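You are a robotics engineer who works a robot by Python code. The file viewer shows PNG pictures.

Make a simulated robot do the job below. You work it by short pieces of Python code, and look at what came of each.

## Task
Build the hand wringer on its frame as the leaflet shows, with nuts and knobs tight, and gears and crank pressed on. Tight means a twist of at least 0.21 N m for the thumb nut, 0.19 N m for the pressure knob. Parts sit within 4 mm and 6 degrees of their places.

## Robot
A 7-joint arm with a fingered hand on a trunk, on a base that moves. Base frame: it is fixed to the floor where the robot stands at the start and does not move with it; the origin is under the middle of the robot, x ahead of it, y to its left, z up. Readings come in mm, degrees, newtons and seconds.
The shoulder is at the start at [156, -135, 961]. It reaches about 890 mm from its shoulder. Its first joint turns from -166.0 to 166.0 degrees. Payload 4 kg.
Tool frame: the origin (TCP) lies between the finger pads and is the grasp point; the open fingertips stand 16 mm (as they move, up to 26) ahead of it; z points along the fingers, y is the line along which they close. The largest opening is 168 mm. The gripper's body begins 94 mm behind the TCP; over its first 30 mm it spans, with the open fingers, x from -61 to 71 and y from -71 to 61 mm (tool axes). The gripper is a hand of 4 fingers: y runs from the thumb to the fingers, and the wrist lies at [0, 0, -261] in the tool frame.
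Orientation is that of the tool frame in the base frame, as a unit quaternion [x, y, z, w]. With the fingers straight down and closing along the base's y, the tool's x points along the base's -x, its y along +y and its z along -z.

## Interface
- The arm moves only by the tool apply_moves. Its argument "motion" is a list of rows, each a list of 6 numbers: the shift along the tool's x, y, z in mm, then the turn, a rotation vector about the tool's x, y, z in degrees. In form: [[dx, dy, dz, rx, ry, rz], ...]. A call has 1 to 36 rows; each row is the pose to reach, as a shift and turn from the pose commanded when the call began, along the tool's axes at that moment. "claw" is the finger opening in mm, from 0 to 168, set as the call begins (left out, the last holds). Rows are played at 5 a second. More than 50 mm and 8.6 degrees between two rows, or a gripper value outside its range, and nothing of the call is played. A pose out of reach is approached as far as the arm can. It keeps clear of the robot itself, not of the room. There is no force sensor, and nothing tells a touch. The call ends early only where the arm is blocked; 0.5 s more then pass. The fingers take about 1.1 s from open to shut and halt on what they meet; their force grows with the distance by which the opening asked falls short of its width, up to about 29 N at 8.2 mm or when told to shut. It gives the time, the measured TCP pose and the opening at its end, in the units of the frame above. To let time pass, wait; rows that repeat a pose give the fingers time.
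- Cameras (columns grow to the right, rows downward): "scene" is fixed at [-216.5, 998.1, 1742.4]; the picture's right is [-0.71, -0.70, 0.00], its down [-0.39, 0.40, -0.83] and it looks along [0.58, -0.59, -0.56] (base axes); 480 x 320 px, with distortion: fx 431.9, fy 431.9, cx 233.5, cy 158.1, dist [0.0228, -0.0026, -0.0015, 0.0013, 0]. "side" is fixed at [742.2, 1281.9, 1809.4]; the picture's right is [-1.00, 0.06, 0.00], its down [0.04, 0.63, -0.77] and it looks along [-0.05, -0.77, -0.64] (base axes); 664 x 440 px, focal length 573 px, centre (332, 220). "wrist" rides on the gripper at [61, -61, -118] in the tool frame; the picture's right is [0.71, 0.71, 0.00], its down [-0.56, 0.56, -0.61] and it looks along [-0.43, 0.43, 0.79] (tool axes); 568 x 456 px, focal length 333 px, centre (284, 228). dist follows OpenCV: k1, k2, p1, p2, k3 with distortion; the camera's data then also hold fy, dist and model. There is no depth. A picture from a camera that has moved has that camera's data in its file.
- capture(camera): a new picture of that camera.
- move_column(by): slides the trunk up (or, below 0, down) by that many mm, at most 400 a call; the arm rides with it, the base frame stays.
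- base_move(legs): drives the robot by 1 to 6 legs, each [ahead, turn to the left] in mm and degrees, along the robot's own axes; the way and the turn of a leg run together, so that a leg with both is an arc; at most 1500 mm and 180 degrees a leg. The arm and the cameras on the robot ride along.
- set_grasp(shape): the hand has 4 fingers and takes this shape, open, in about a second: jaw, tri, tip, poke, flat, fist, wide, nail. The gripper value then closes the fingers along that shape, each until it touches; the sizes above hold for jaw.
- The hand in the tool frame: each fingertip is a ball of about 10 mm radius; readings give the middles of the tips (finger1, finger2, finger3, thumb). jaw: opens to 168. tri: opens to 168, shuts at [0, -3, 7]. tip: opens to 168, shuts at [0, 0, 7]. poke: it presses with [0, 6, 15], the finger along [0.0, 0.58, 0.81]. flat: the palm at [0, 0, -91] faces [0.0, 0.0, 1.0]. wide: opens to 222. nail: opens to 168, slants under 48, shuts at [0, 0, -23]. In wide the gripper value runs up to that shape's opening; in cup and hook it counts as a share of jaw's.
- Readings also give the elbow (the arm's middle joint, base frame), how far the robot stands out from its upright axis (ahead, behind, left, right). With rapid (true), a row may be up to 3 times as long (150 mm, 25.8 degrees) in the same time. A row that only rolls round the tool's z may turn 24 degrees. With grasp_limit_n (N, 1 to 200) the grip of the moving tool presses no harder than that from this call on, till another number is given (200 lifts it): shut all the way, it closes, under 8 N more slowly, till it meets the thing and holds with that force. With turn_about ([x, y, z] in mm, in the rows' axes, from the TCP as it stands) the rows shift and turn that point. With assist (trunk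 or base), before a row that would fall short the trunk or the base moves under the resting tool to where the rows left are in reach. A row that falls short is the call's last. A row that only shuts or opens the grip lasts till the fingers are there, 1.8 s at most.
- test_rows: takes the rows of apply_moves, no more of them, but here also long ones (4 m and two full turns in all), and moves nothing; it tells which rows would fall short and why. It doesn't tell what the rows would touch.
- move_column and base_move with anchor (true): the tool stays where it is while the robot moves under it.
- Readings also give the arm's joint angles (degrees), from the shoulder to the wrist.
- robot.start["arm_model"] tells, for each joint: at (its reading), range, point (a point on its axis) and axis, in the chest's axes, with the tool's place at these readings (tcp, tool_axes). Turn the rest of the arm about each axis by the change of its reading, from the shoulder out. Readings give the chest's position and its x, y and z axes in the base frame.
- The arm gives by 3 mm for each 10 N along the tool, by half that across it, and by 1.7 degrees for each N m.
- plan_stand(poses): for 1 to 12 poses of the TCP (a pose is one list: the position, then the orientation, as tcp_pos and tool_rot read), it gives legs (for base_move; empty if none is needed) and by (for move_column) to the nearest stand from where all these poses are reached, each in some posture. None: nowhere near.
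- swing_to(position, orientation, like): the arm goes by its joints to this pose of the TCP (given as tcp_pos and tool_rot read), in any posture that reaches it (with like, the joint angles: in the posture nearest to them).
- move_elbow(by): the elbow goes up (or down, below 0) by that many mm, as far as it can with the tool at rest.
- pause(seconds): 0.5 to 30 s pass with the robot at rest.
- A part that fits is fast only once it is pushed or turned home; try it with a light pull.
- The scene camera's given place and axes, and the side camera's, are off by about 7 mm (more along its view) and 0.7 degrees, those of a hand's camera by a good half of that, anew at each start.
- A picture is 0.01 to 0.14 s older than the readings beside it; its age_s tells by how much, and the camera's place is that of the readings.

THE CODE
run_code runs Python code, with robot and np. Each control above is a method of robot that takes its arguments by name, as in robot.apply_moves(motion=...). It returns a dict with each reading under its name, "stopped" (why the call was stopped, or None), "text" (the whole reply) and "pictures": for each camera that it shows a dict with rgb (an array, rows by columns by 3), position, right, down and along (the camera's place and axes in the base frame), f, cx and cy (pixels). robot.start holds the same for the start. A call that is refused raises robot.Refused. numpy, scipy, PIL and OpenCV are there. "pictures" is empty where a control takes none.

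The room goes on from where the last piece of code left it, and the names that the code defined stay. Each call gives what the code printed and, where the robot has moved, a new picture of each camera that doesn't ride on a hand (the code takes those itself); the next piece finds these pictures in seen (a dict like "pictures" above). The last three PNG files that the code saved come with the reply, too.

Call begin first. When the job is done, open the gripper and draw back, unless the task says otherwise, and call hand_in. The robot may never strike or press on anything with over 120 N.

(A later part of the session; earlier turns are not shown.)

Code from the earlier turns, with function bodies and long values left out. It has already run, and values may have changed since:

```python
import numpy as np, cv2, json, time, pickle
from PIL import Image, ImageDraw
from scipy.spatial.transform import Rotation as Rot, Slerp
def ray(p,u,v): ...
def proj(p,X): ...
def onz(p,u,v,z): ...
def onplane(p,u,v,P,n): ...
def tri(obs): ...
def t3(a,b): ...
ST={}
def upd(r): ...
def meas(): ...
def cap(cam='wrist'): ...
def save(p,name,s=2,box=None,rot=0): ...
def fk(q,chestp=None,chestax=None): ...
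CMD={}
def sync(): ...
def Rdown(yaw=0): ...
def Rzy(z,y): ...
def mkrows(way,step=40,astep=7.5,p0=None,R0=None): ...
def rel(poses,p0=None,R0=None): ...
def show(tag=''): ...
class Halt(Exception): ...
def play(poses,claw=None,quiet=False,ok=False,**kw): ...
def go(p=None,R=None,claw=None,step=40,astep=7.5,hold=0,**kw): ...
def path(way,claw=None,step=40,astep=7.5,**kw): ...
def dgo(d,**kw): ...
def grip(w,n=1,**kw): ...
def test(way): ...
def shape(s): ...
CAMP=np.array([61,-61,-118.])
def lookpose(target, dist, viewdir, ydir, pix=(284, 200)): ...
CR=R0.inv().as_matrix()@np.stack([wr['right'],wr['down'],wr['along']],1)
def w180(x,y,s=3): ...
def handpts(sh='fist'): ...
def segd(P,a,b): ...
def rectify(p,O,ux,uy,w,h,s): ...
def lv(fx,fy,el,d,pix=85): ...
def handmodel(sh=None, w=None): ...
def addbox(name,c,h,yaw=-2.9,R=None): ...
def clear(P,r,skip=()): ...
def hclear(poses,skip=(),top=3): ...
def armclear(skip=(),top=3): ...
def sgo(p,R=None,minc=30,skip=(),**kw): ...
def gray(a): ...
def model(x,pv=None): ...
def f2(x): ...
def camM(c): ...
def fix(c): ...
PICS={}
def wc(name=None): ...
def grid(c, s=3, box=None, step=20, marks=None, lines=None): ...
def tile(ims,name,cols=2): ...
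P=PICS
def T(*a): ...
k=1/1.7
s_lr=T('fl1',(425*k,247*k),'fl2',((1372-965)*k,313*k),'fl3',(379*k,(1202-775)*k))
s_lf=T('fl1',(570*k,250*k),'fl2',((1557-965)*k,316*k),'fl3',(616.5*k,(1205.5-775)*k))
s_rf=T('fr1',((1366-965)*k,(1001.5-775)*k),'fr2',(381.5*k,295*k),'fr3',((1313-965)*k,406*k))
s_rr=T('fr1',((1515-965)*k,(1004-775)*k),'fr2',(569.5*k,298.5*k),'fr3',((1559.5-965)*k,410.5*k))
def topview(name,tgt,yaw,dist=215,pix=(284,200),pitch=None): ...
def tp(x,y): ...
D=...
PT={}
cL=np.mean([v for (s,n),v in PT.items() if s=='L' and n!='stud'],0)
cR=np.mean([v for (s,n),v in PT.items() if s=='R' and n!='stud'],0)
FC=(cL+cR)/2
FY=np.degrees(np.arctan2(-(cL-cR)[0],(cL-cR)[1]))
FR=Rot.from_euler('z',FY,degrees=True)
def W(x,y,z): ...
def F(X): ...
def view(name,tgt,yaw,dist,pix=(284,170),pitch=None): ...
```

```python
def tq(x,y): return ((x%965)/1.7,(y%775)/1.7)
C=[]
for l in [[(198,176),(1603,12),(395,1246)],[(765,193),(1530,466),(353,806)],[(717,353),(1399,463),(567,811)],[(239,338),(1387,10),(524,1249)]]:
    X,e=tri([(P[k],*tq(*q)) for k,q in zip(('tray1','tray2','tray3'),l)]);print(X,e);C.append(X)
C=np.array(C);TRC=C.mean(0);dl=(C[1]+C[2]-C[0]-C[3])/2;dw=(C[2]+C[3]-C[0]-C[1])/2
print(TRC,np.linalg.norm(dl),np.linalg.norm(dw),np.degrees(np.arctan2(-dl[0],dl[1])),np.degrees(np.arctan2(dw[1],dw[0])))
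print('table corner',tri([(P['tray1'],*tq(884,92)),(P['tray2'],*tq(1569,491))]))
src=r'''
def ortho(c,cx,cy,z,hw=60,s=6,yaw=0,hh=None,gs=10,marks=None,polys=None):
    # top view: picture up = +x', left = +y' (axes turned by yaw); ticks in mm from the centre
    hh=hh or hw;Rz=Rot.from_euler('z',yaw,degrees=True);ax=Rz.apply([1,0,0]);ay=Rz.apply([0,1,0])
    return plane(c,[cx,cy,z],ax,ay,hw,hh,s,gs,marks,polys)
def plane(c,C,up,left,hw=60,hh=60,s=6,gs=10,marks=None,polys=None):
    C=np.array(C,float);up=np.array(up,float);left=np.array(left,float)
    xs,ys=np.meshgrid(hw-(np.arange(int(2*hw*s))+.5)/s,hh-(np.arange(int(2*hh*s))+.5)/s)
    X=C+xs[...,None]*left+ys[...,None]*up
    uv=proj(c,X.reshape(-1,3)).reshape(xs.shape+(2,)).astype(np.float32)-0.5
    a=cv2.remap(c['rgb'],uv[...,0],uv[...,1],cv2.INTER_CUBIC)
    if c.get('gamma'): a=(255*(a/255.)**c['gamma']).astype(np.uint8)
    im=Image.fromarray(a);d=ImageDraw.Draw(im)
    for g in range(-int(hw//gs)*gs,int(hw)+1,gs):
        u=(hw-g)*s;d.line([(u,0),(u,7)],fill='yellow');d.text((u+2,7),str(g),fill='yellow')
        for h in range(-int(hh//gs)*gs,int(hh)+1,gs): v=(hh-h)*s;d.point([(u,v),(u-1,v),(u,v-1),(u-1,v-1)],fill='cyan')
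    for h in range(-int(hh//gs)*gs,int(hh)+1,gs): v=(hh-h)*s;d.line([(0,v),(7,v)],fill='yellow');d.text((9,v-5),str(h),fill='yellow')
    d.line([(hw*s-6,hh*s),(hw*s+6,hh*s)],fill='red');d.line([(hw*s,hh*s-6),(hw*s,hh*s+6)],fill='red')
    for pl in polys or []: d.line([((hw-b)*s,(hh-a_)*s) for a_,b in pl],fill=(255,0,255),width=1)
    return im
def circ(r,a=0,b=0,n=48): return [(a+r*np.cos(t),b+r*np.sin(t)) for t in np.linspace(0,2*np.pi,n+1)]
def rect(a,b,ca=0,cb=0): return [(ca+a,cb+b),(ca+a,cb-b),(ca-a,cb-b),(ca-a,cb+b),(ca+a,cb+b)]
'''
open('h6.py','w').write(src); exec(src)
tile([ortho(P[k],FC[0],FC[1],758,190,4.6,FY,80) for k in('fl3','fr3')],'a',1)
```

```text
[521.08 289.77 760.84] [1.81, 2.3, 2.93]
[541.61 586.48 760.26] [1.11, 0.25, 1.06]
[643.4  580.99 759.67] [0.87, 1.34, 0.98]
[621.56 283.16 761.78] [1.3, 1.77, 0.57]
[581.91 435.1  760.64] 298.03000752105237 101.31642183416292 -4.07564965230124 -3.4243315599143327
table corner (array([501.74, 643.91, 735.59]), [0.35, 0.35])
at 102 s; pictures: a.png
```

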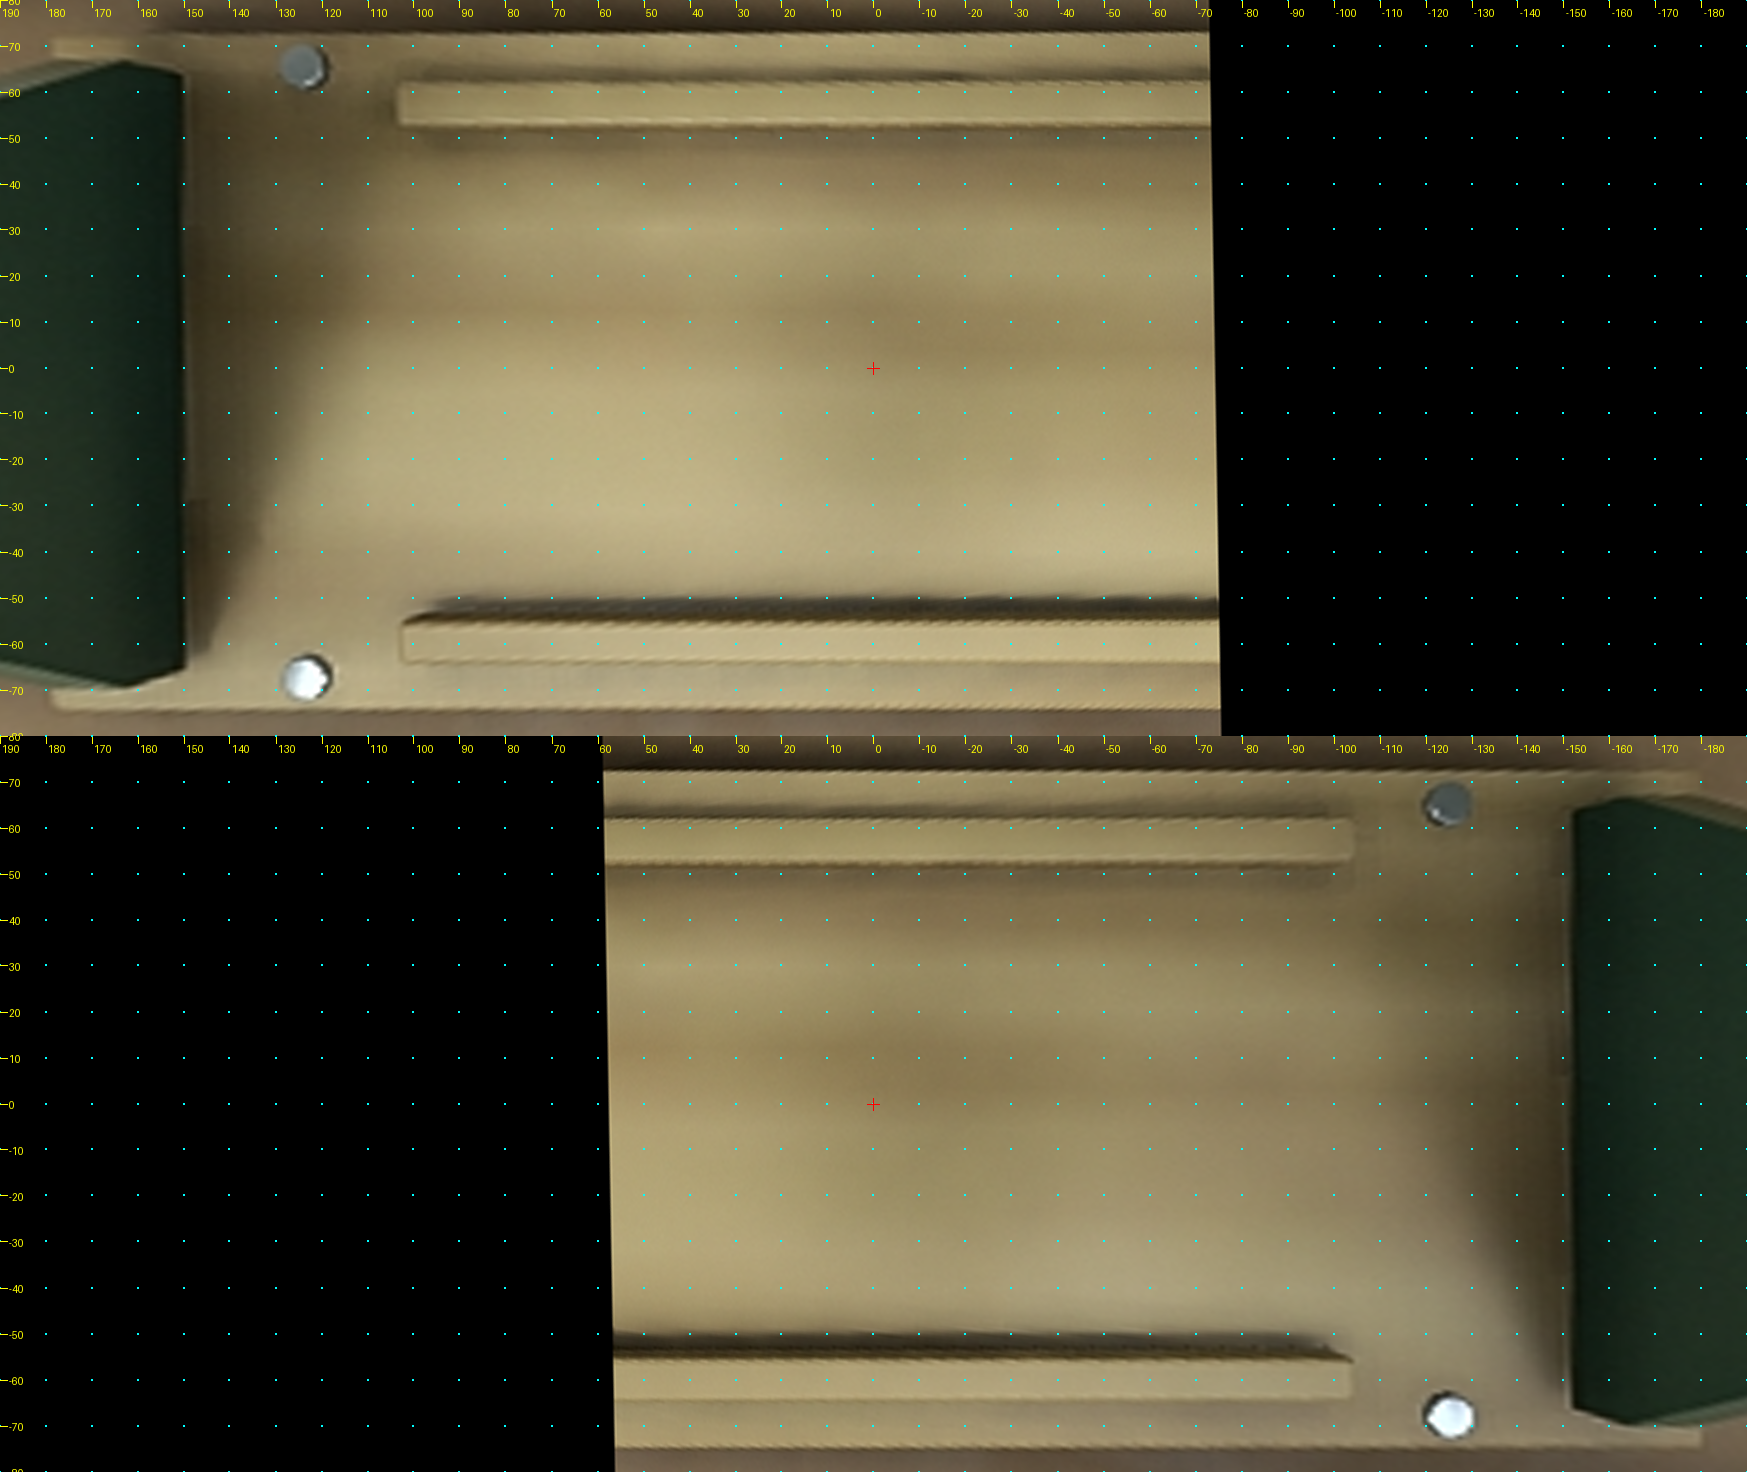

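```python
sgo([582,435,950],Rdown(-48))
for i in range(3):
    upd(robot.pause(seconds=0.5));show('pause')
for d in [(0,1,0)]*4+[(0,-1,0)]*4+[(1,0,0)]*3+[(-1,0,0)]*3+[(0,0,-2)]*3+[(0,0,2)]*3:
    dgo(d,quiet=True);print(d,meas()[0],meas()[0]-CMD['p'])
```

```text
t 105.3 tcp [581.2 434.5 947.4] err [-0.8 -0.5 -2.6] [-0.06  0.15  0.2 ] w 221.4 q [-53.8, 6.1, 25.1, 95.3, 0.1, 59.7, 5.2] chz 1101.0 
pause t 105.8 tcp [581.2 434.8 947.4] err [-0.8 -0.2 -2.6] [-0.26 -0.01  0.1 ] w 221.4 q [-53.8, 6.1, 25.1, 95.2, 0.1, 59.8, 5.4] chz 1101.0 
pause t 106.3 tcp [581.2 434.9 947.5] err [-0.8 -0.1 -2.5] [-0.26 -0.01  0.1 ] w 221.4 q [-53.8, 6.1, 25.1, 95.2, 0.1, 59.8, 5.4] chz 1101.0 
pause t 106.8 tcp [581.3 434.9 947.5] err [-0.7 -0.1 -2.5] [-0.26 -0.01  0.1 ] w 221.4 q [-53.8, 6.1, 25.1, 95.2, 0.1, 59.8, 5.4] chz 1101.0 
(0, 1, 0) [582.6 435.6 948.4] [ 0.6 -0.4 -1.6]
(0, 1, 0) [583.5 436.4 948.8] [ 1.5 -0.6 -1.2]
(0, 1, 0) [582.  438.6 948.7] [ 0.   0.6 -1.3]
(0, 1, 0) [582.8 439.6 949.4] [ 0.8  0.6 -0.6]
(0, -1, 0) [581.7 438.7 947. ] [-0.3  0.7 -3. ]
(0, -1, 0) [581.1 437.3 949. ] [-0.9  0.3 -1. ]
(0, -1, 0) [581.5 434.8 948.9] [-0.5 -1.2 -1.1]
(0, -1, 0) [583.  434.1 949. ] [ 1.  -0.9 -1. ]
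(1, 0, 0) [583.  434.1 949. ] [ 0.  -0.9 -1. ]
(1, 0, 0) [586.1 435.  948. ] [ 2.1  0.  -2. ]
(1, 0, 0) [586.6 434.5 947.9] [ 1.6 -0.5 -2.1]
(-1, 0, 0) [582.8 434.4 948.7] [-1.2 -0.6 -1.3]
(-1, 0, 0) [582.8 434.4 948.7] [-0.2 -0.6 -1.3]
(-1, 0, 0) [584.3 434.7 948.9] [ 2.3 -0.3 -1.1]
(0, 0, -2) [583.1 435.3 946.3] [ 1.1  0.3 -1.7]
(0, 0, -2) [583.5 436.2 945.1] [ 1.5  1.2 -0.9]
(0, 0, -2) [582.5 434.7 943.2] [ 0.5 -0.3 -0.8]
(0, 0, 2) [582.4 435.1 943.6] [ 0.4  0.1 -2.4]
(0, 0, 2) [582.9 434.8 946.9] [ 0.9 -0.2 -1.1]
(0, 0, 2) [583.5 435.8 948.8] [ 1.5  0.8 -1.2]
at 117 s; pictures: scene, side
```

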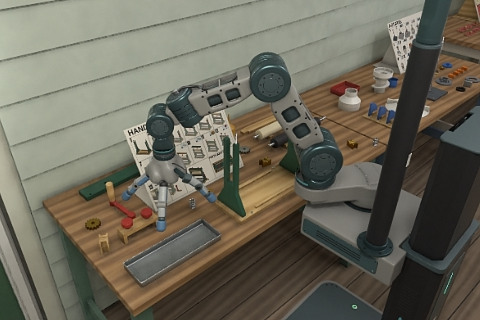

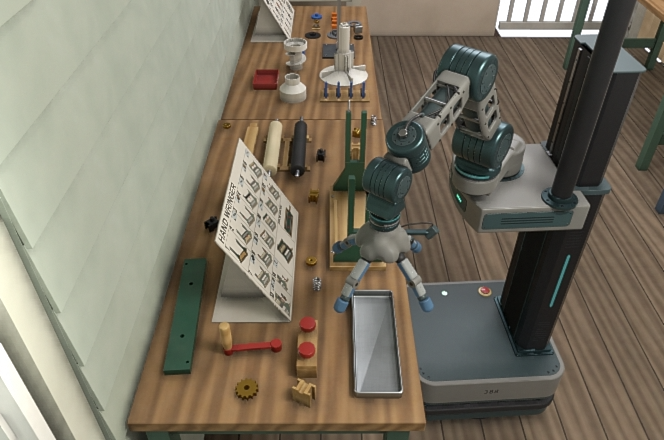

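```python
go([560,435,900],quiet=True)
seq=[];c=wc();seq.append((CMD['p'].copy(),c))
for d in [(0,1,0)]*4+[(0,-1,0)]*4+[(1,0,0)]*3+[(-1,0,0)]*3+[(0,30,0),(0,-30,0),(0,-30,0),(0,30,0),(30,0,0),(-30,0,0),(-30,0,0),(30,0,0),(0,0,30),(0,0,-30)]:
    dgo(d,quiet=True);seq.append((CMD['p'].copy(),wc()))
c0=seq[0][1]
def og(c): 
    c=dict(c0,rgb=c['rgb']);return gray(np.array(ortho(c,600,435,755,70,4,0,70,gs=1000)))
g0=og(c0)
for p,c in seq:
    if np.abs(p-seq[0][0]).max()>10: continue
    Wm=np.eye(2,3,dtype=np.float32)
    _,Wm=cv2.findTransformECC(g0[30:-30,30:-30],og(c)[30:-30,30:-30],Wm,cv2.MOTION_TRANSLATION,(3,100,1e-5))
    # full-picture shift
    a=gray(c0['rgb'])[20:300,120:440];b=gray(c['rgb'])[20:300,120:440];W2=np.eye(2,3,dtype=np.float32)
    _,W2=cv2.findTransformECC(a,b,W2,cv2.MOTION_TRANSLATION,(3,100,1e-5))
    print('cmd',p-seq[0][0],'meas',c['tcp']-c0['tcp'],'img',np.array([Wm[1,2],Wm[0,2]])/4,W2[:,2])
```

```text
cmd [0. 0. 0.] meas [0. 0. 0.] img [-0. -0.] [-0.  0.]
cmd [0. 1. 0.] meas [-0.1 -0.1  0.3] img [-0.   0.4] [-0.02  0.05]
cmd [0. 2. 0.] meas [0.5 1.4 1.6] img [0.   0.51] [-1.67  0.08]
cmd [0. 3. 0.] meas [0.6 1.5 1.5] img [-0.01 -0.32] [-1.69 -0.02]
cmd [0. 4. 0.] meas [1.3 2.6 0.6] img [-0.28 -8.81] [-2.65 -0.47]
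cmd [0. 3. 0.] meas [0.8 2.4 0.2] img [0.24 8.21] [-2.47  0.29]
cmd [0. 2. 0.] meas [1.  0.9 0. ] img [0.13 8.2 ] [-1.57  0.44]
cmd [0. 1. 0.] meas [0.  0.1 0.1] img [0.13 5.45] [-0.41  0.26]
cmd [0. 0. 0.] meas [0.  0.1 0. ] img [0.13 5.47] [-0.3   0.24]
cmd [1. 0. 0.] meas [ 1.6 -0.8  0.4] img [2.37 9.7 ] [ 0.32 -1.95]
cmd [2. 0. 0.] meas [ 2.4 -0.3  0. ] img [ 2.01 -1.94] [ 0.11 -2.36]
cmd [3. 0. 0.] meas [ 4.  -1.   1.6] img [3.34 8.49] [ 0.4  -2.98]
cmd [2. 0. 0.] meas [ 4.1 -1.1  1.5] img [3.26 6.02] [ 0.57 -3.07]
cmd [1. 0. 0.] meas [ 1.3 -0.5 -0.6] img [-0.14 -4.96] [ 0.9  -0.38]
cmd [0. 0. 0.] meas [ 0.6 -2.  -0.7] img [0.01 1.72] [1.35 0.13]
cmd [0. 0. 0.] meas [ 2.2 -1.   4.5] img [ 2.98 -2.68] [ 0.4  -3.04]
cmd [0. 0. 0.] meas [-0.5 -3.9  2.7] img [-0.05  0.09] [1.87 0.34]
cmd [0. 0. 0.] meas [-1.2 -2.3  2.2] img [-1.03  3.18] [0.98 1.52]
cmd [0. 0. 0.] meas [ 0.  -3.8  0.9] img [-1.27 -6.46] [2.08 1.01]
cmd [0. 0. 0.] meas [-0.2 -2.7  2.1] img [-0.04 -0.97] [1.81 0.12]
at 133 s; pictures: scene, side
```

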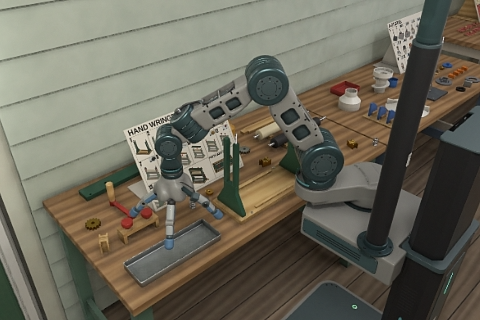

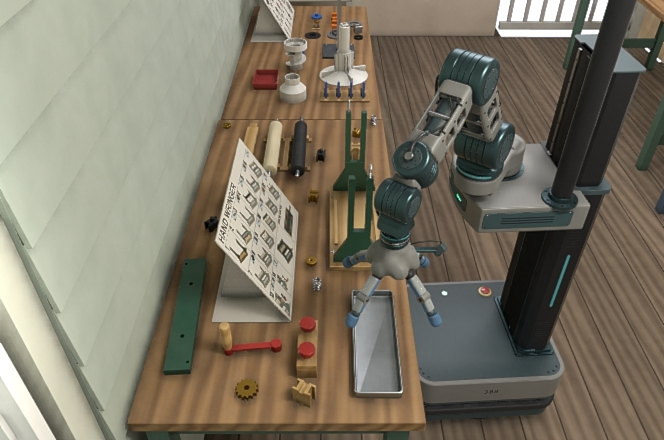

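```python
src=r'''
def fine(p,R=None,tol=0.7,atol=0.25,n=6,gain=0.8,quiet=False,first=True,**kw):
    p=np.array(p,float);R=CMD['R'] if R is None else R
    if first: go(p,R,quiet=True,**kw)
    for i in range(n):
        m,Rm=meas();e=p-m;er=(R*Rm.inv()).as_rotvec()
        if np.abs(e).max()<=tol and np.degrees(np.abs(er).max())<=atol: break
        go(CMD['p']+e*gain,Rot.from_rotvec(er*0.6)*CMD['R'],quiet=True)
    m,Rm=meas()
    if not quiet: print('fine',i,m,'err',m-p,(Rm*R.inv()).as_rotvec(degrees=True),'w',ST['grip_width'])
    return m-p
'''
open('h7.py','w').write(src); exec(src)
go([560,435,900],quiet=True)
TIPS={};ims=[]
for sh in ('jaw','tip','nail','tri'):
    shape(sh)
    for w in (168,140,110,80,60,45,35,25,15,5,0):
        grip(w,2,quiet=True);TIPS[sh,w]=np.array(ST['fingertips']);print(sh,w,ST['grip_width'],ST['fingertips'])
        if w in (80,25,0): ims.append(wc(f'{sh}{w}')['rgb'])
shape('jaw')
tile(ims,'a',3)
```

```text
jaw 168 167.7 [[94.1, -0.7, 7.1], [0.0, 94.3, 5.7], [-93.5, -0.5, 4.7], [-0.3, -93.5, 7.1]]
jaw 140 138.5 [[79.2, 0.4, 5.3], [-0.2, 79.1, 7.6], [-78.7, 0.3, 6.9], [-0.1, -78.7, 6.0]]
jaw 110 109.6 [[64.3, -1.0, 7.1], [-0.4, 64.3, 7.3], [-64.1, 0.3, 7.7], [0.1, -64.4, 6.6]]
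jaw 80 78.9 [[49.5, 0.1, 7.5], [-0.5, 48.3, 7.5], [-49.2, -0.1, 6.6], [0.0, -48.8, 7.1]]
jaw 60 58.6 [[39.0, 0.4, 6.8], [0.2, 37.9, 7.0], [-38.6, -0.4, 6.2], [0.3, -38.5, 6.9]]
jaw 45 44.6 [[30.3, 0.0, 6.0], [-0.4, 30.1, 6.3], [-30.2, 0.0, 6.7], [-0.4, -30.7, 6.0]]
jaw 35 34.6 [[25.6, -0.1, 6.0], [0.2, 26.1, 7.5], [-25.9, -0.4, 6.6], [0.2, -26.8, 7.2]]
jaw 25 24.5 [[21.1, 0.1, 6.9], [0.0, 20.9, 6.1], [-21.0, 0.0, 5.9], [-0.7, -22.4, 6.7]]
jaw 15 14.2 [[17.2, -1.0, 6.7], [-0.2, 15.3, 6.4], [-16.0, -0.3, 7.4], [0.0, -17.4, 6.4]]
jaw 5 14.4 [[9.1, -0.2, 3.5], [-0.4, 9.3, 3.4], [-8.4, 0.1, 3.3], [0.0, -9.8, 3.0]]
jaw 0 0.4 [[8.9, -0.5, 6.8], [0.1, 8.4, 8.2], [-7.9, -0.6, 8.2], [0.3, -8.7, 7.6]]
tip 168 168.0 [[123.3, -0.2, -12.7], [0.1, 92.7, 6.3], [-124.4, 0.2, -13.1], [0.3, -94.4, 6.7]]
tip 140 138.0 [[124.1, -0.2, -12.8], [-0.3, 80.0, 5.7], [-124.5, 0.7, -11.6], [0.2, -80.7, 6.0]]
tip 110 109.6 [[124.1, -0.2, -12.8], [0.4, 64.0, 7.3], [-124.5, 0.7, -11.6], [-0.1, -63.6, 6.4]]
tip 80 78.6 [[124.1, -0.2, -12.8], [0.1, 49.4, 7.2], [-124.5, 0.7, -11.6], [0.0, -48.2, 7.1]]
tip 60 60.5 [[124.1, -0.2, -12.8], [-0.5, 38.7, 5.5], [-124.1, 0.5, -12.9], [0.2, -39.2, 6.1]]
tip 45 44.9 [[124.1, -0.2, -12.8], [0.0, 32.2, 6.6], [-124.1, 0.5, -12.9], [-0.5, -31.4, 5.9]]
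tip 35 36.0 [[124.1, -0.2, -12.8], [0.1, 27.1, 6.7], [-124.1, 0.5, -12.9], [-0.1, -27.1, 6.3]]
tip 25 24.3 [[124.1, -0.2, -12.8], [0.2, 19.8, 6.4], [-124.1, 0.5, -12.9], [-0.1, -22.0, 6.9]]
tip 15 15.3 [[120.4, 0.1, -10.1], [-0.4, 12.9, 5.8], [-121.6, -0.1, -10.2], [-0.1, -14.8, 6.4]]
tip 5 6.6 [[116.8, -0.1, -6.8], [-0.1, 6.8, 2.7], [-115.9, -0.4, -6.1], [-0.6, -8.0, 4.6]]
tip 0 0.0 [[118.1, -0.2, -7.8], [-0.6, 7.4, 5.9], [-118.9, 0.4, -8.1], [0.3, -5.9, 4.5]]
nail 168 166.8 [[123.6, 0.3, -12.5], [0.2, 93.1, 6.5], [-124.0, -0.2, -12.6], [-0.6, -94.1, 5.7]]
nail 140 140.2 [[123.4, 0.6, -13.0], [0.2, 77.7, 7.3], [-124.0, -0.2, -12.6], [0.2, -79.2, 7.1]]
nail 110 109.0 [[123.4, 0.6, -13.0], [-0.4, 63.7, 5.3], [-124.2, -0.1, -13.1], [0.1, -63.8, 6.4]]
nail 80 79.0 [[123.4, 0.6, -13.0], [0.0, 48.9, 5.6], [-124.2, -0.1, -13.1], [1.0, -49.1, 7.4]]
nail 60 60.3 [[122.7, -0.1, -9.6], [0.4, 37.6, -8.1], [-121.7, 0.2, -11.2], [0.1, -38.5, -8.5]]
nail 45 44.1 [[123.7, -0.3, -12.2], [0.8, 32.5, -23.2], [-123.0, 0.1, -12.6], [-0.2, -31.5, -23.5]]
nail 35 34.5 [[124.1, 0.0, -12.8], [-0.1, 27.4, -23.2], [-123.8, -0.3, -11.6], [-0.1, -27.3, -22.8]]
nail 25 25.6 [[122.2, 0.3, -11.4], [-0.3, 21.9, -23.8], [-124.2, 0.3, -12.7], [0.3, -22.2, -24.1]]
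nail 15 15.5 [[123.9, -0.2, -12.6], [-0.4, 17.3, -24.1], [-122.7, -0.2, -12.0], [0.5, -16.4, -23.0]]
nail 5 4.5 [[123.0, 0.4, -11.9], [-0.2, 10.9, -23.7], [-122.8, 0.0, -10.9], [-0.3, -10.5, -24.3]]
nail 0 0.0 [[113.5, 0.1, -3.5], [0.4, 5.8, -23.7], [-113.9, -0.1, -5.5], [0.2, -5.9, -24.3]]
tri 168 167.7 [[93.9, 0.7, 6.2], [-0.4, 93.7, 6.3], [-94.3, -0.1, 6.9], [-0.3, -93.4, 6.5]]
tri 140 141.5 [[77.6, 0.6, 6.6], [0.1, 79.1, 6.8], [-79.1, 0.0, 7.0], [0.2, -79.3, 7.0]]
tri 110 110.5 [[64.7, -0.7, 6.5], [0.3, 63.8, 7.0], [-64.1, -0.1, 7.4], [0.2, -63.7, 6.5]]
tri 80 79.9 [[48.5, 0.2, 6.2], [-0.1, 48.1, 7.7], [-48.5, -0.1, 5.4], [-0.3, -49.1, 5.4]]
tri 60 60.9 [[39.3, 0.4, 6.2], [-0.7, 39.9, 6.5], [-39.5, -0.1, 6.0], [-0.3, -40.4, 7.4]]
tri 45 45.9 [[30.6, 0.7, 6.1], [0.5, 29.0, 6.1], [-31.0, 0.0, 6.2], [0.3, -31.5, 6.2]]
tri 35 34.5 [[26.4, -0.5, 6.4], [-0.3, 26.1, 6.5], [-26.2, 0.3, 6.5], [0.3, -28.1, 7.0]]
tri 25 25.5 [[19.3, -0.1, 6.0], [-0.4, 19.1, 5.7], [-20.1, -0.3, 5.7], [-0.1, -20.8, 5.7]]
tri 15 14.2 [[15.4, 0.4, 7.1], [-0.1, 16.4, 5.7], [-16.8, -0.1, 7.1], [-0.3, -17.1, 6.8]]
tri 5 12.3 [[8.6, -0.2, 2.4], [0.1, 10.3, 3.3], [-9.1, 0.2, 2.9], [-0.7, -9.2, 4.1]]
tri 0 0.3 [[8.9, -0.4, 8.1], [0.2, 9.0, 7.5], [-9.1, 0.6, 7.1], [-0.2, -7.8, 7.8]]
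at 200 s; pictures: scene, side, a.png
```

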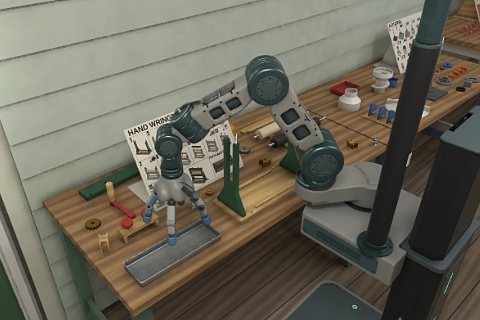

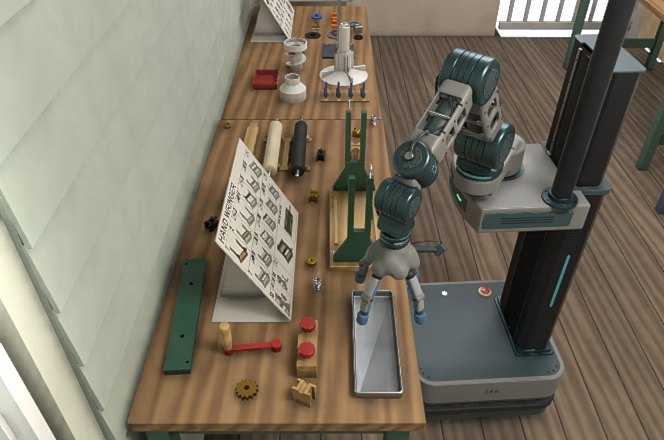

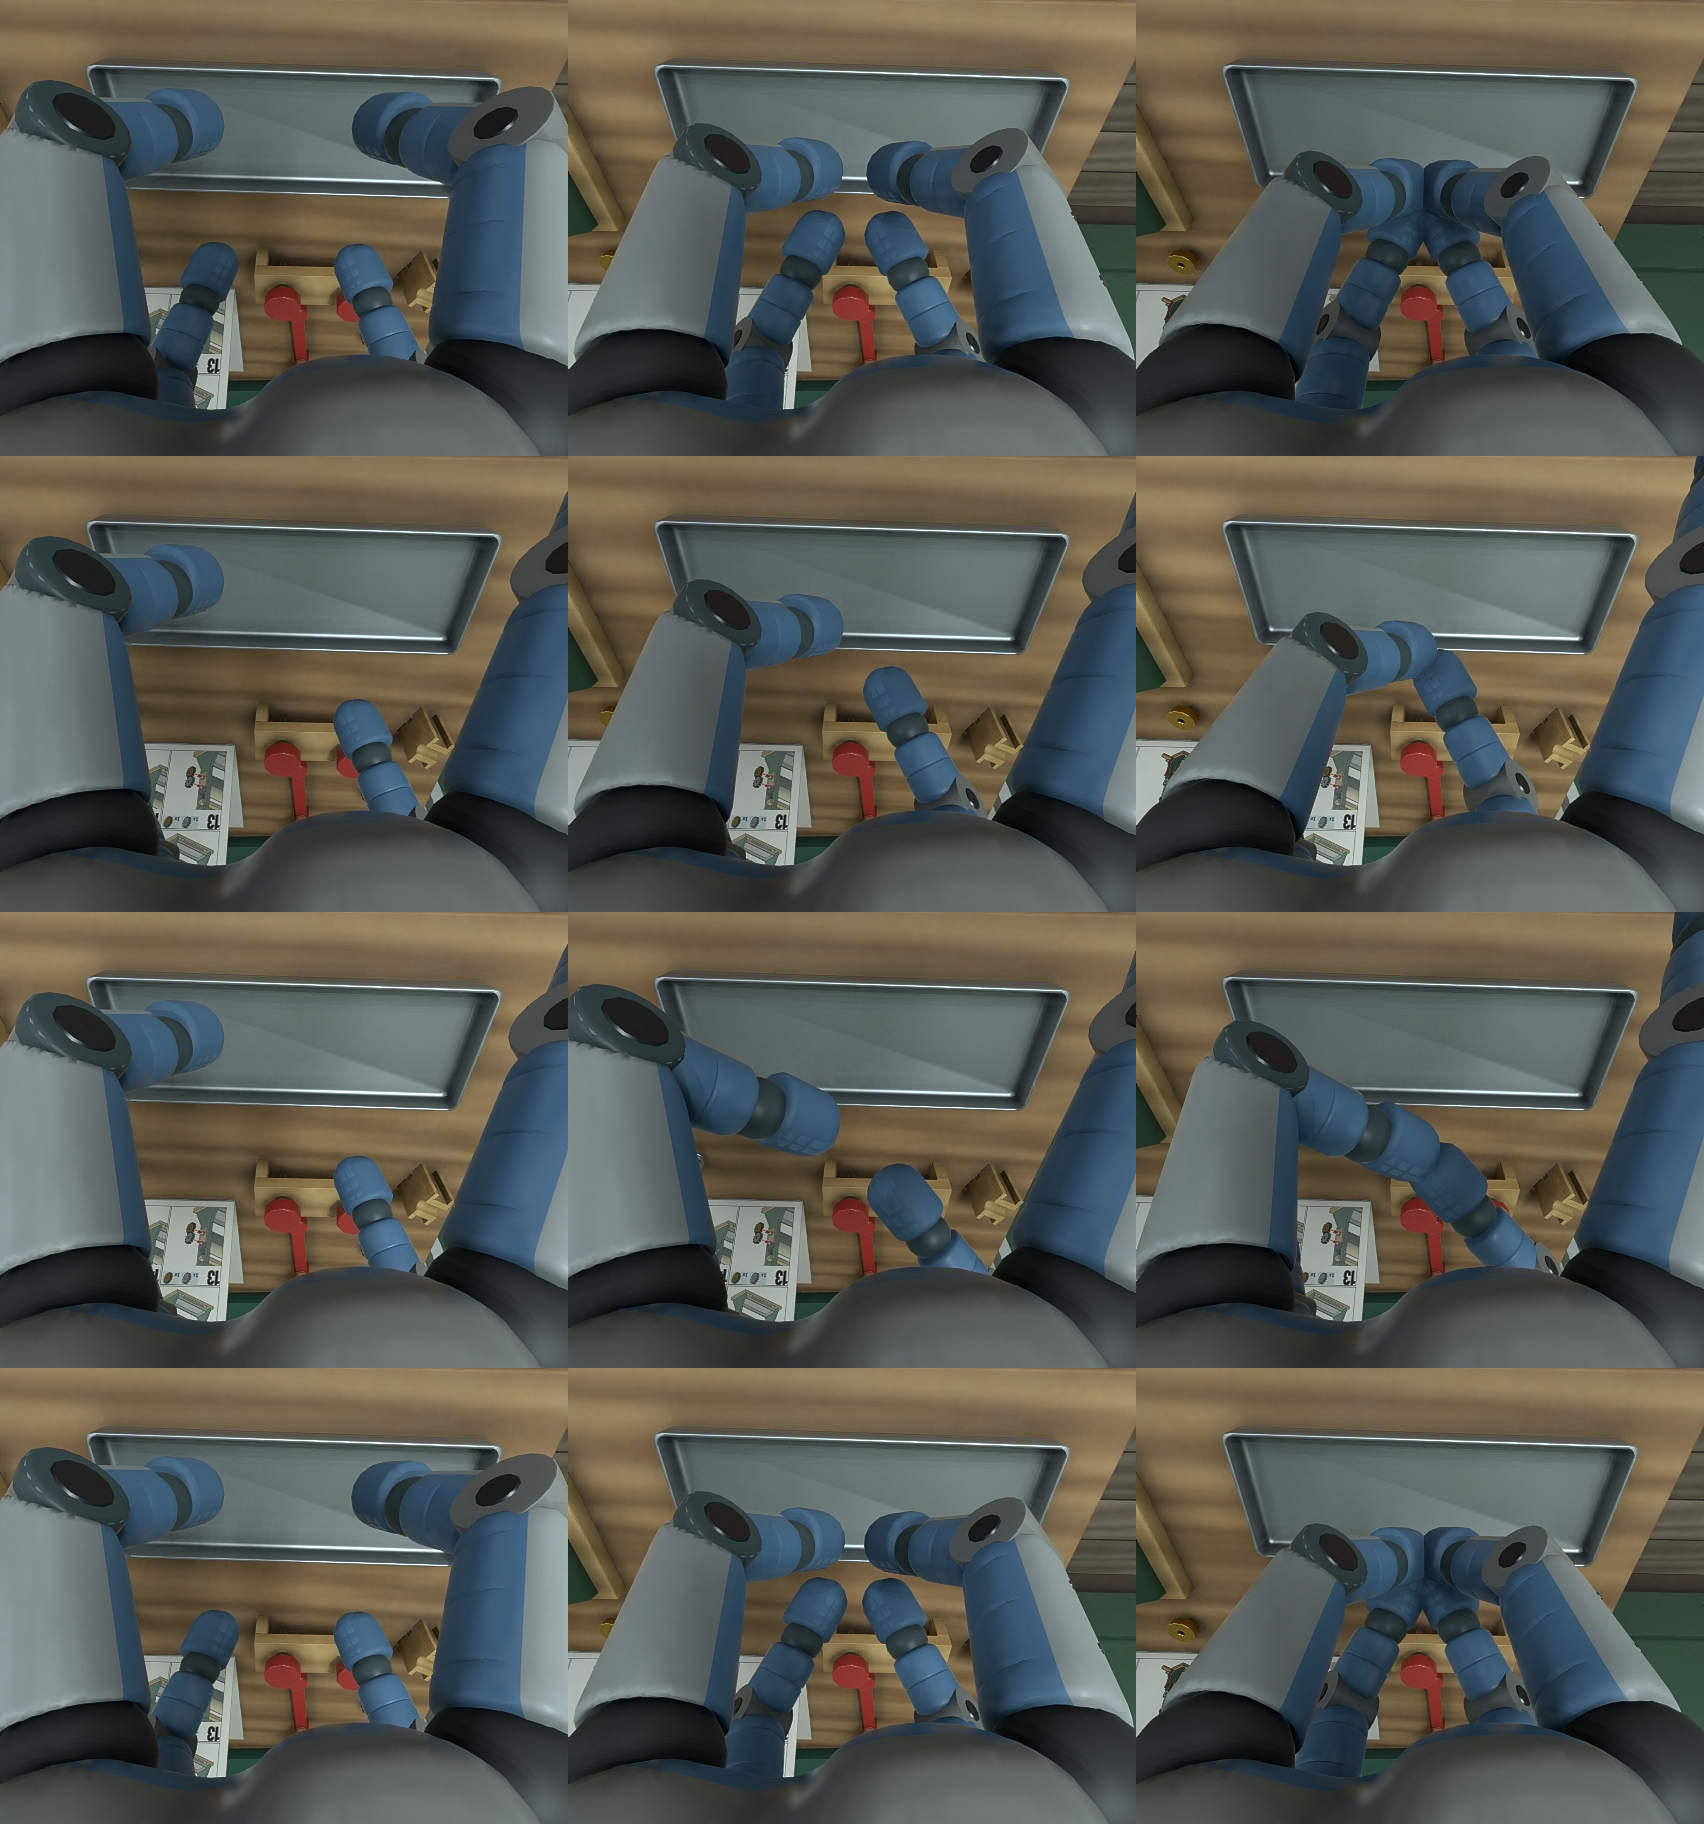

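```python
R=Rdown(-48.9)
go([581.9,435.1,800],R,claw=168)
fine([581.9,435.1,780],R)
c=wc('t0')
fine([581.9,435.1,760],R,step=10)
grip(120,3,grasp_limit_n=15); print(ST['fingertips'])
c=wc('t1')
tile([grid(P['t0'],1.7,step=50),grid(c,1.7,step=50)],'a')
```

```text
t 201.4 tcp [582.  432.9 798.3] err [ 0.1 -2.2 -1.7] [-0.42  0.19  0.23] w 167.8 q [-53.0, 5.3, 43.6, 99.3, 0.1, 37.5, 6.2] chz 1100.4 
fine 5 [581.  433.4 780.6] err [-0.9 -1.7  0.6] [-0.15 -0.06 -0.28] w 167.8
fine 5 [582.2 435.4 759.7] err [ 0.3  0.3 -0.3] [ 0.16 -0.2   0.13] w 167.9
 t 213.0 tcp [583.1 435.1 759.9] err [ 0.64 -1.44 -0.18] [-0.38 -0.28  0.  ] w 120.2 q [-52.8, 4.7, 49.7, 97.8, 0.2, 32.3, 6.7] chz 1100.4 
[[68.8, -0.1, 6.8], [0.1, 69.1, 7.1], [-69.3, -0.2, 7.6], [-1.1, -69.1, 6.9]]
at 213 s; pictures: scene, side, a.png
```

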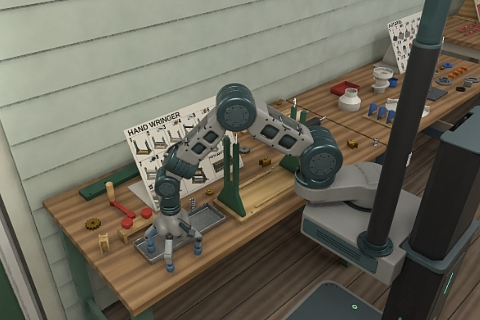

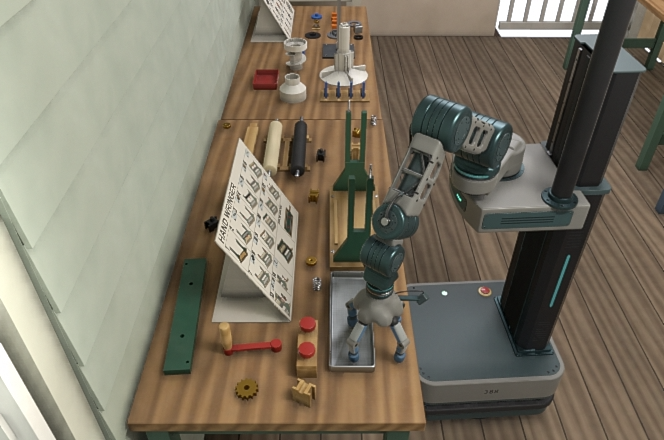

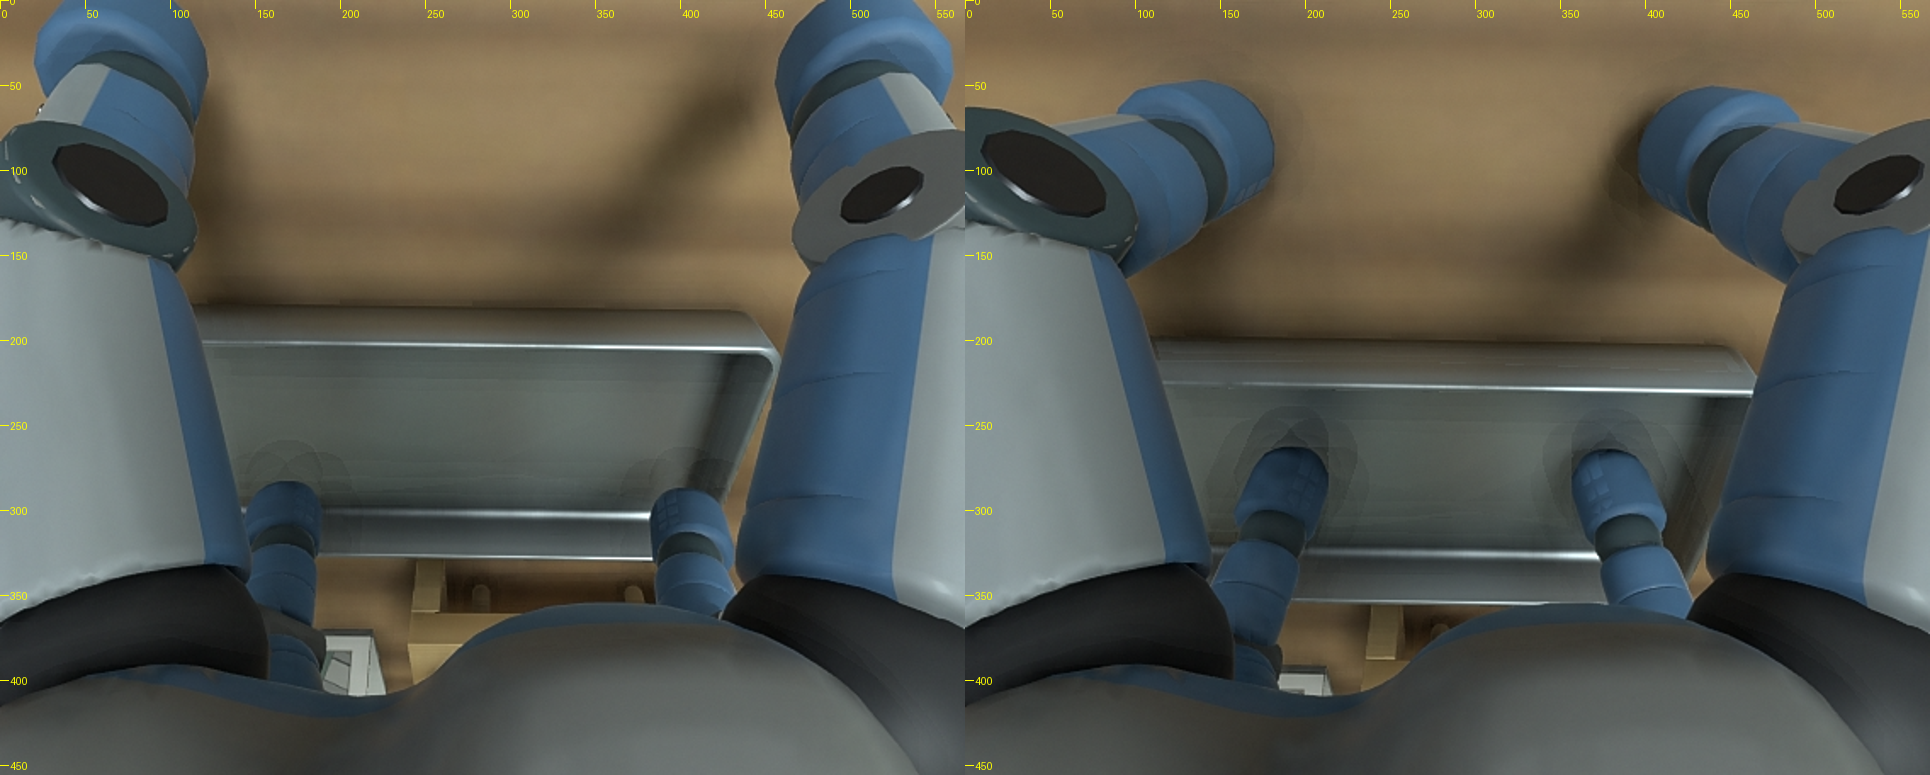

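```python
dgo([0,0,60],step=15)
go([570,390,930],claw=168)
shape('wide')
c1=wc('tray1')
view('tray2',[635,375,745],42,380)
view('tray3',[635,375,745],-138,380)
tile([grid(P[k],1.7,step=50) for k in('tray1','tray2','tray3') if k in P],'a')
```

```text
t 214.3 tcp [582.7 434.9 818.2] err [ 0.24 -1.64 -1.88] [-0.24  0.03  0.15] w 120.3 q [-54.7, 7.4, 40.2, 99.7, 0.0, 40.0, 6.1] chz 1099.1 
 t 215.6 tcp [571.1 390.3 930.5] err [1.1 0.3 0.5] [-0.19  0.14  0.15] w 167.8 q [-52.5, 8.0, 18.3, 108.9, -0.1, 52.6, 3.3] chz 1099.1 
tray2 495 [ 623.9  227.5 1064. ] [('studL', 154), ('postL', 159)] [-24.6, -6.5, -2.5, 107.4, 0.4, 75.5, -101.4]
tray3 380 [641.8 465.2 960.4] [('studL', 186), ('postL', 201)] [-58.5, 15.4, 39.0, 70.1, 0.0, 71.1, 90.8]
at 228 s; pictures: scene, side, a.png
```

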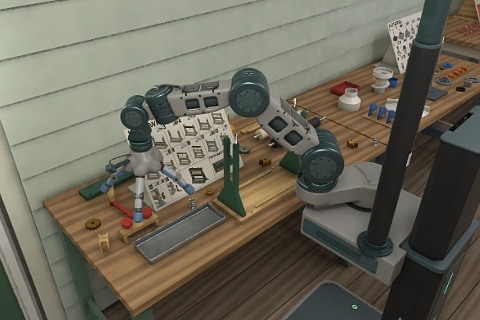

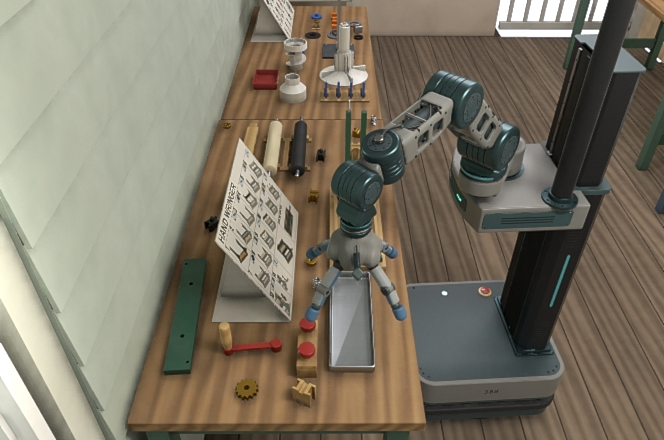

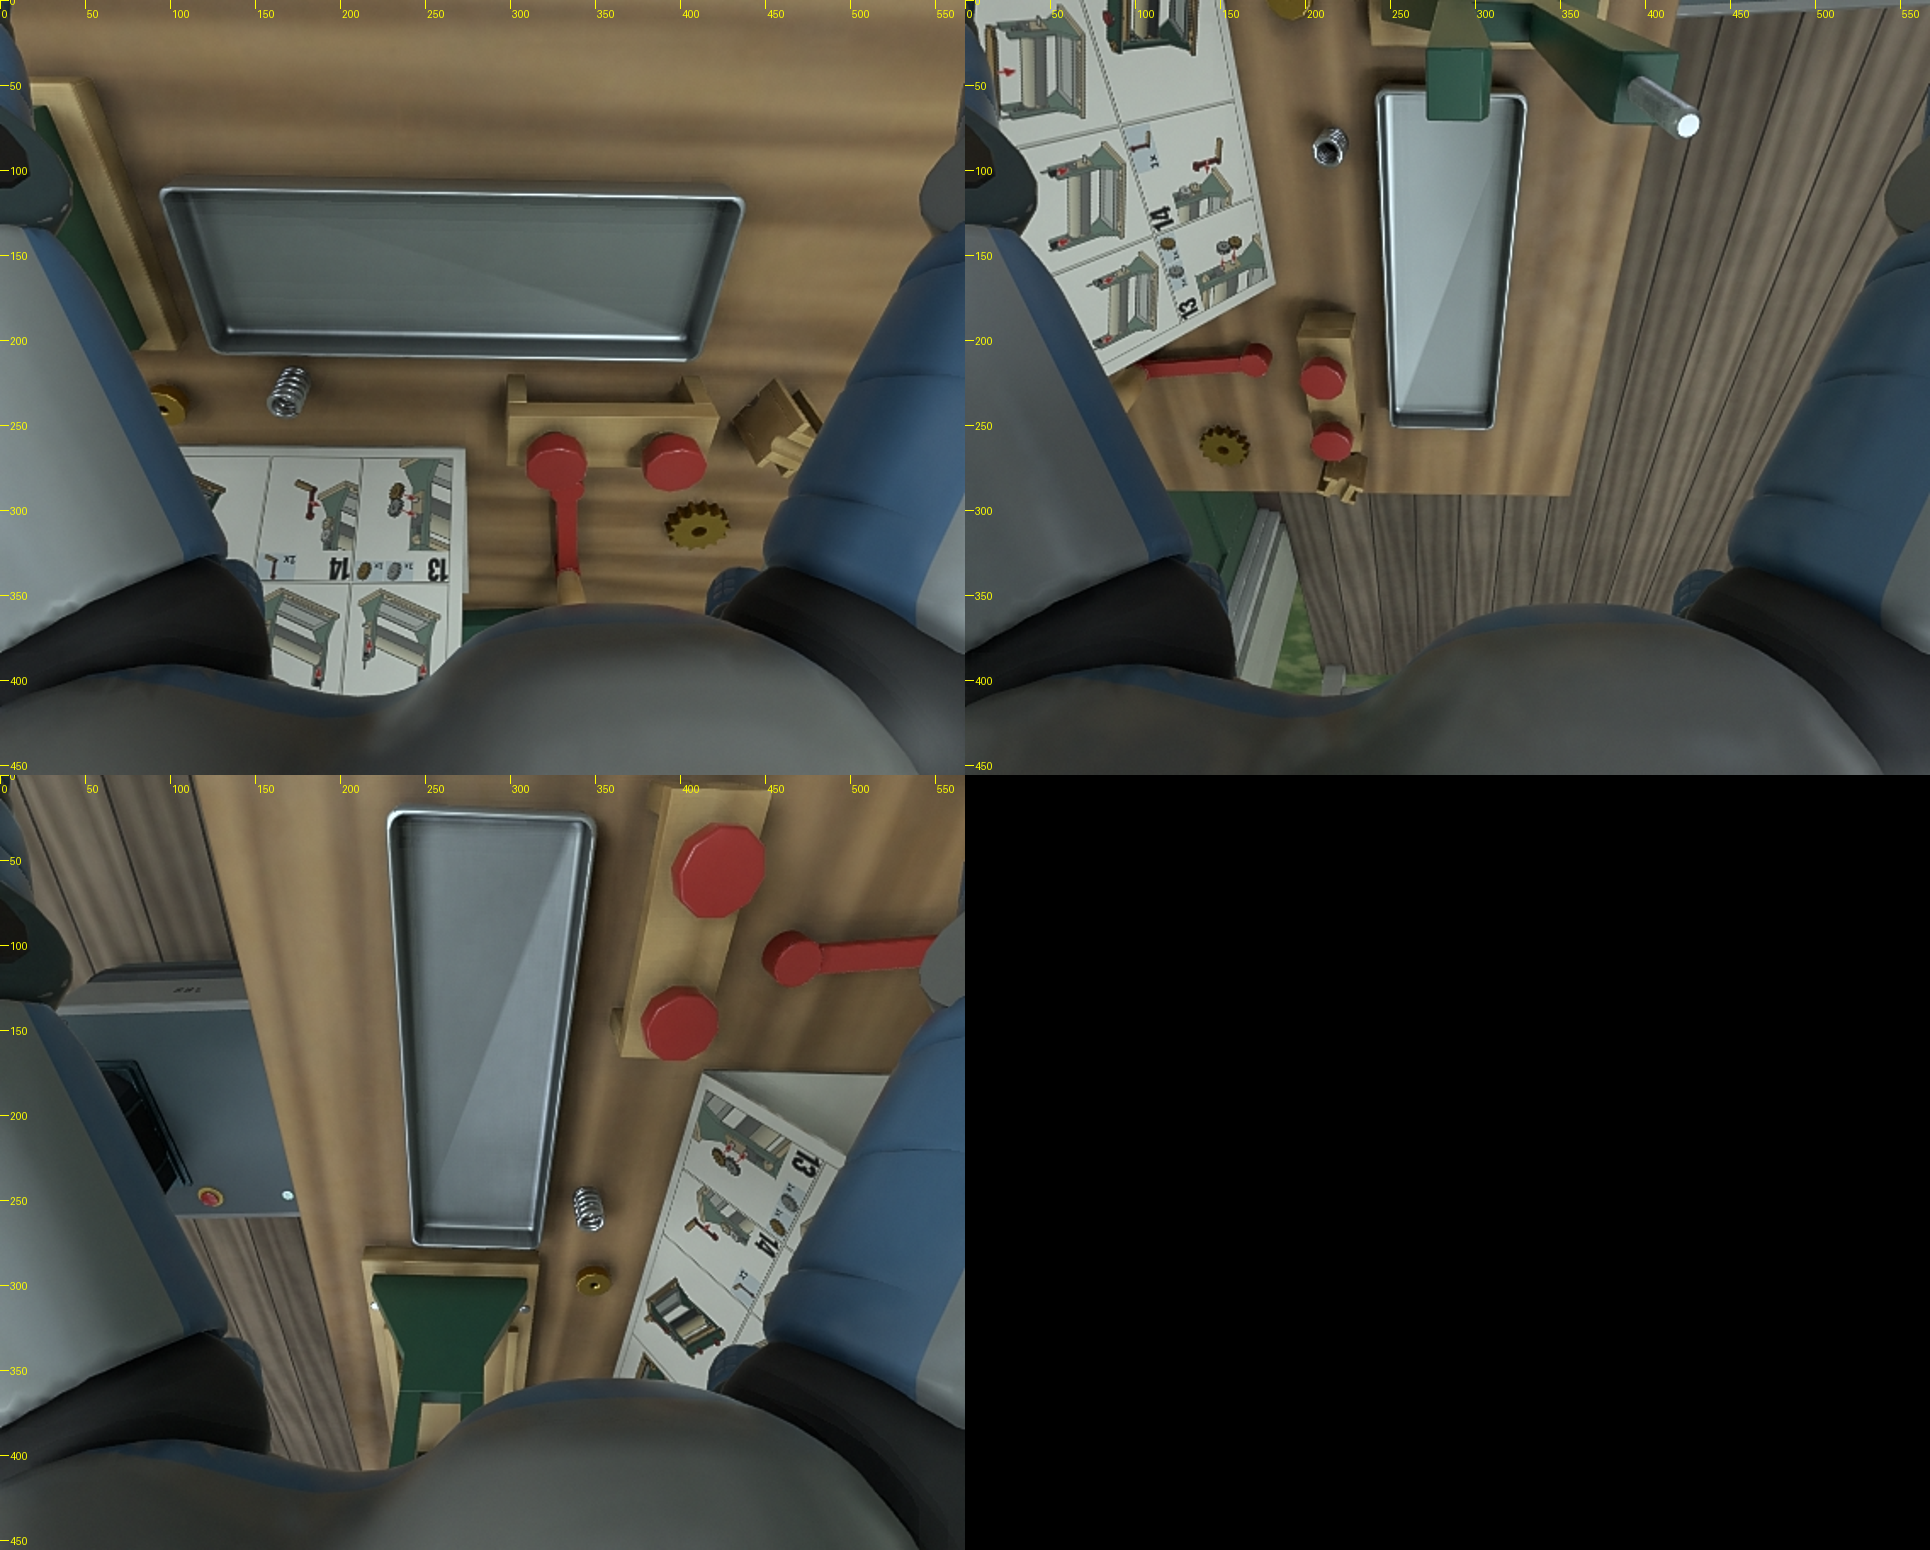

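```python
C=[]
for l in [[(157,186),(1528,91),(413,1246)],[(748,199),(1494,430),(386,808)],[(698,361),(1391,427),(599,815)],[(212,353),(1375,89),(540,1249)]]:
    X,e=tri([(P[k],*tq(*q)) for k,q in zip(('tray1','tray2','tray3'),l)]);print(X,e);C.append(X)
C=np.array(C);TRC=C.mean(0);dl=(C[1]+C[2]-C[0]-C[3])/2;dw=(C[2]+C[3]-C[0]-C[1])/2
print(TRC,np.linalg.norm(dl),np.linalg.norm(dw),np.degrees(np.arctan2(-dl[0],dl[1])),np.degrees(np.arctan2(dw[1],dw[0])))
def T3(l,keys=('tray1','tray2','tray3')): return tri([(P[k],*tq(*q)) for k,q in zip(keys,l) if q])
print('stand top front corner',T3([(507,403),(1355,338),(621,1056)]),T3([(718,403),None,(660,789)]))
print('knobs',T3([(557,466),(1323,381),(681,1027)]),T3([(675,466),(1332,445),(722,873)]))
print('spring top',T3([(286,404),(1328,152),(591,1218)]))
tile([ortho(P[k],*TRC[:2],760,160,5.5,-3.5,62,polys=[rect(50,149)]) for k in('tray1','tray3')],'a',1)
```

```text
[571.66 219.3  760.78] [0.57, 0.76, 0.93]
[593.38 517.6  762.45] [0.35, 0.19, 0.52]
[694.36 510.75 760.65] [0.25, 0.25, 0.37]
[672.98 212.97 761.52] [0.52, 0.63, 0.67]
[633.09 365.16 761.35] 298.818392432092 101.36618842094124 -4.136526217070238 -3.726112859221047
stand top front corner (array([711.33, 393.21, 778.5 ]), [3.12, 1.94, 2.95]) (array([717.47, 522.1 , 774.84]), [0.74, 0.74])
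knobs (array([737.8 , 420.81, 803.44]), [0.41, 0.37, 0.47]) (array([742.5 , 492.67, 803.21]), [0.59, 0.41, 0.4])
spring top (array([710.34, 250.25, 766.39]), [0.99, 0.22, 1.16])
at 228 s; pictures: a.png
```

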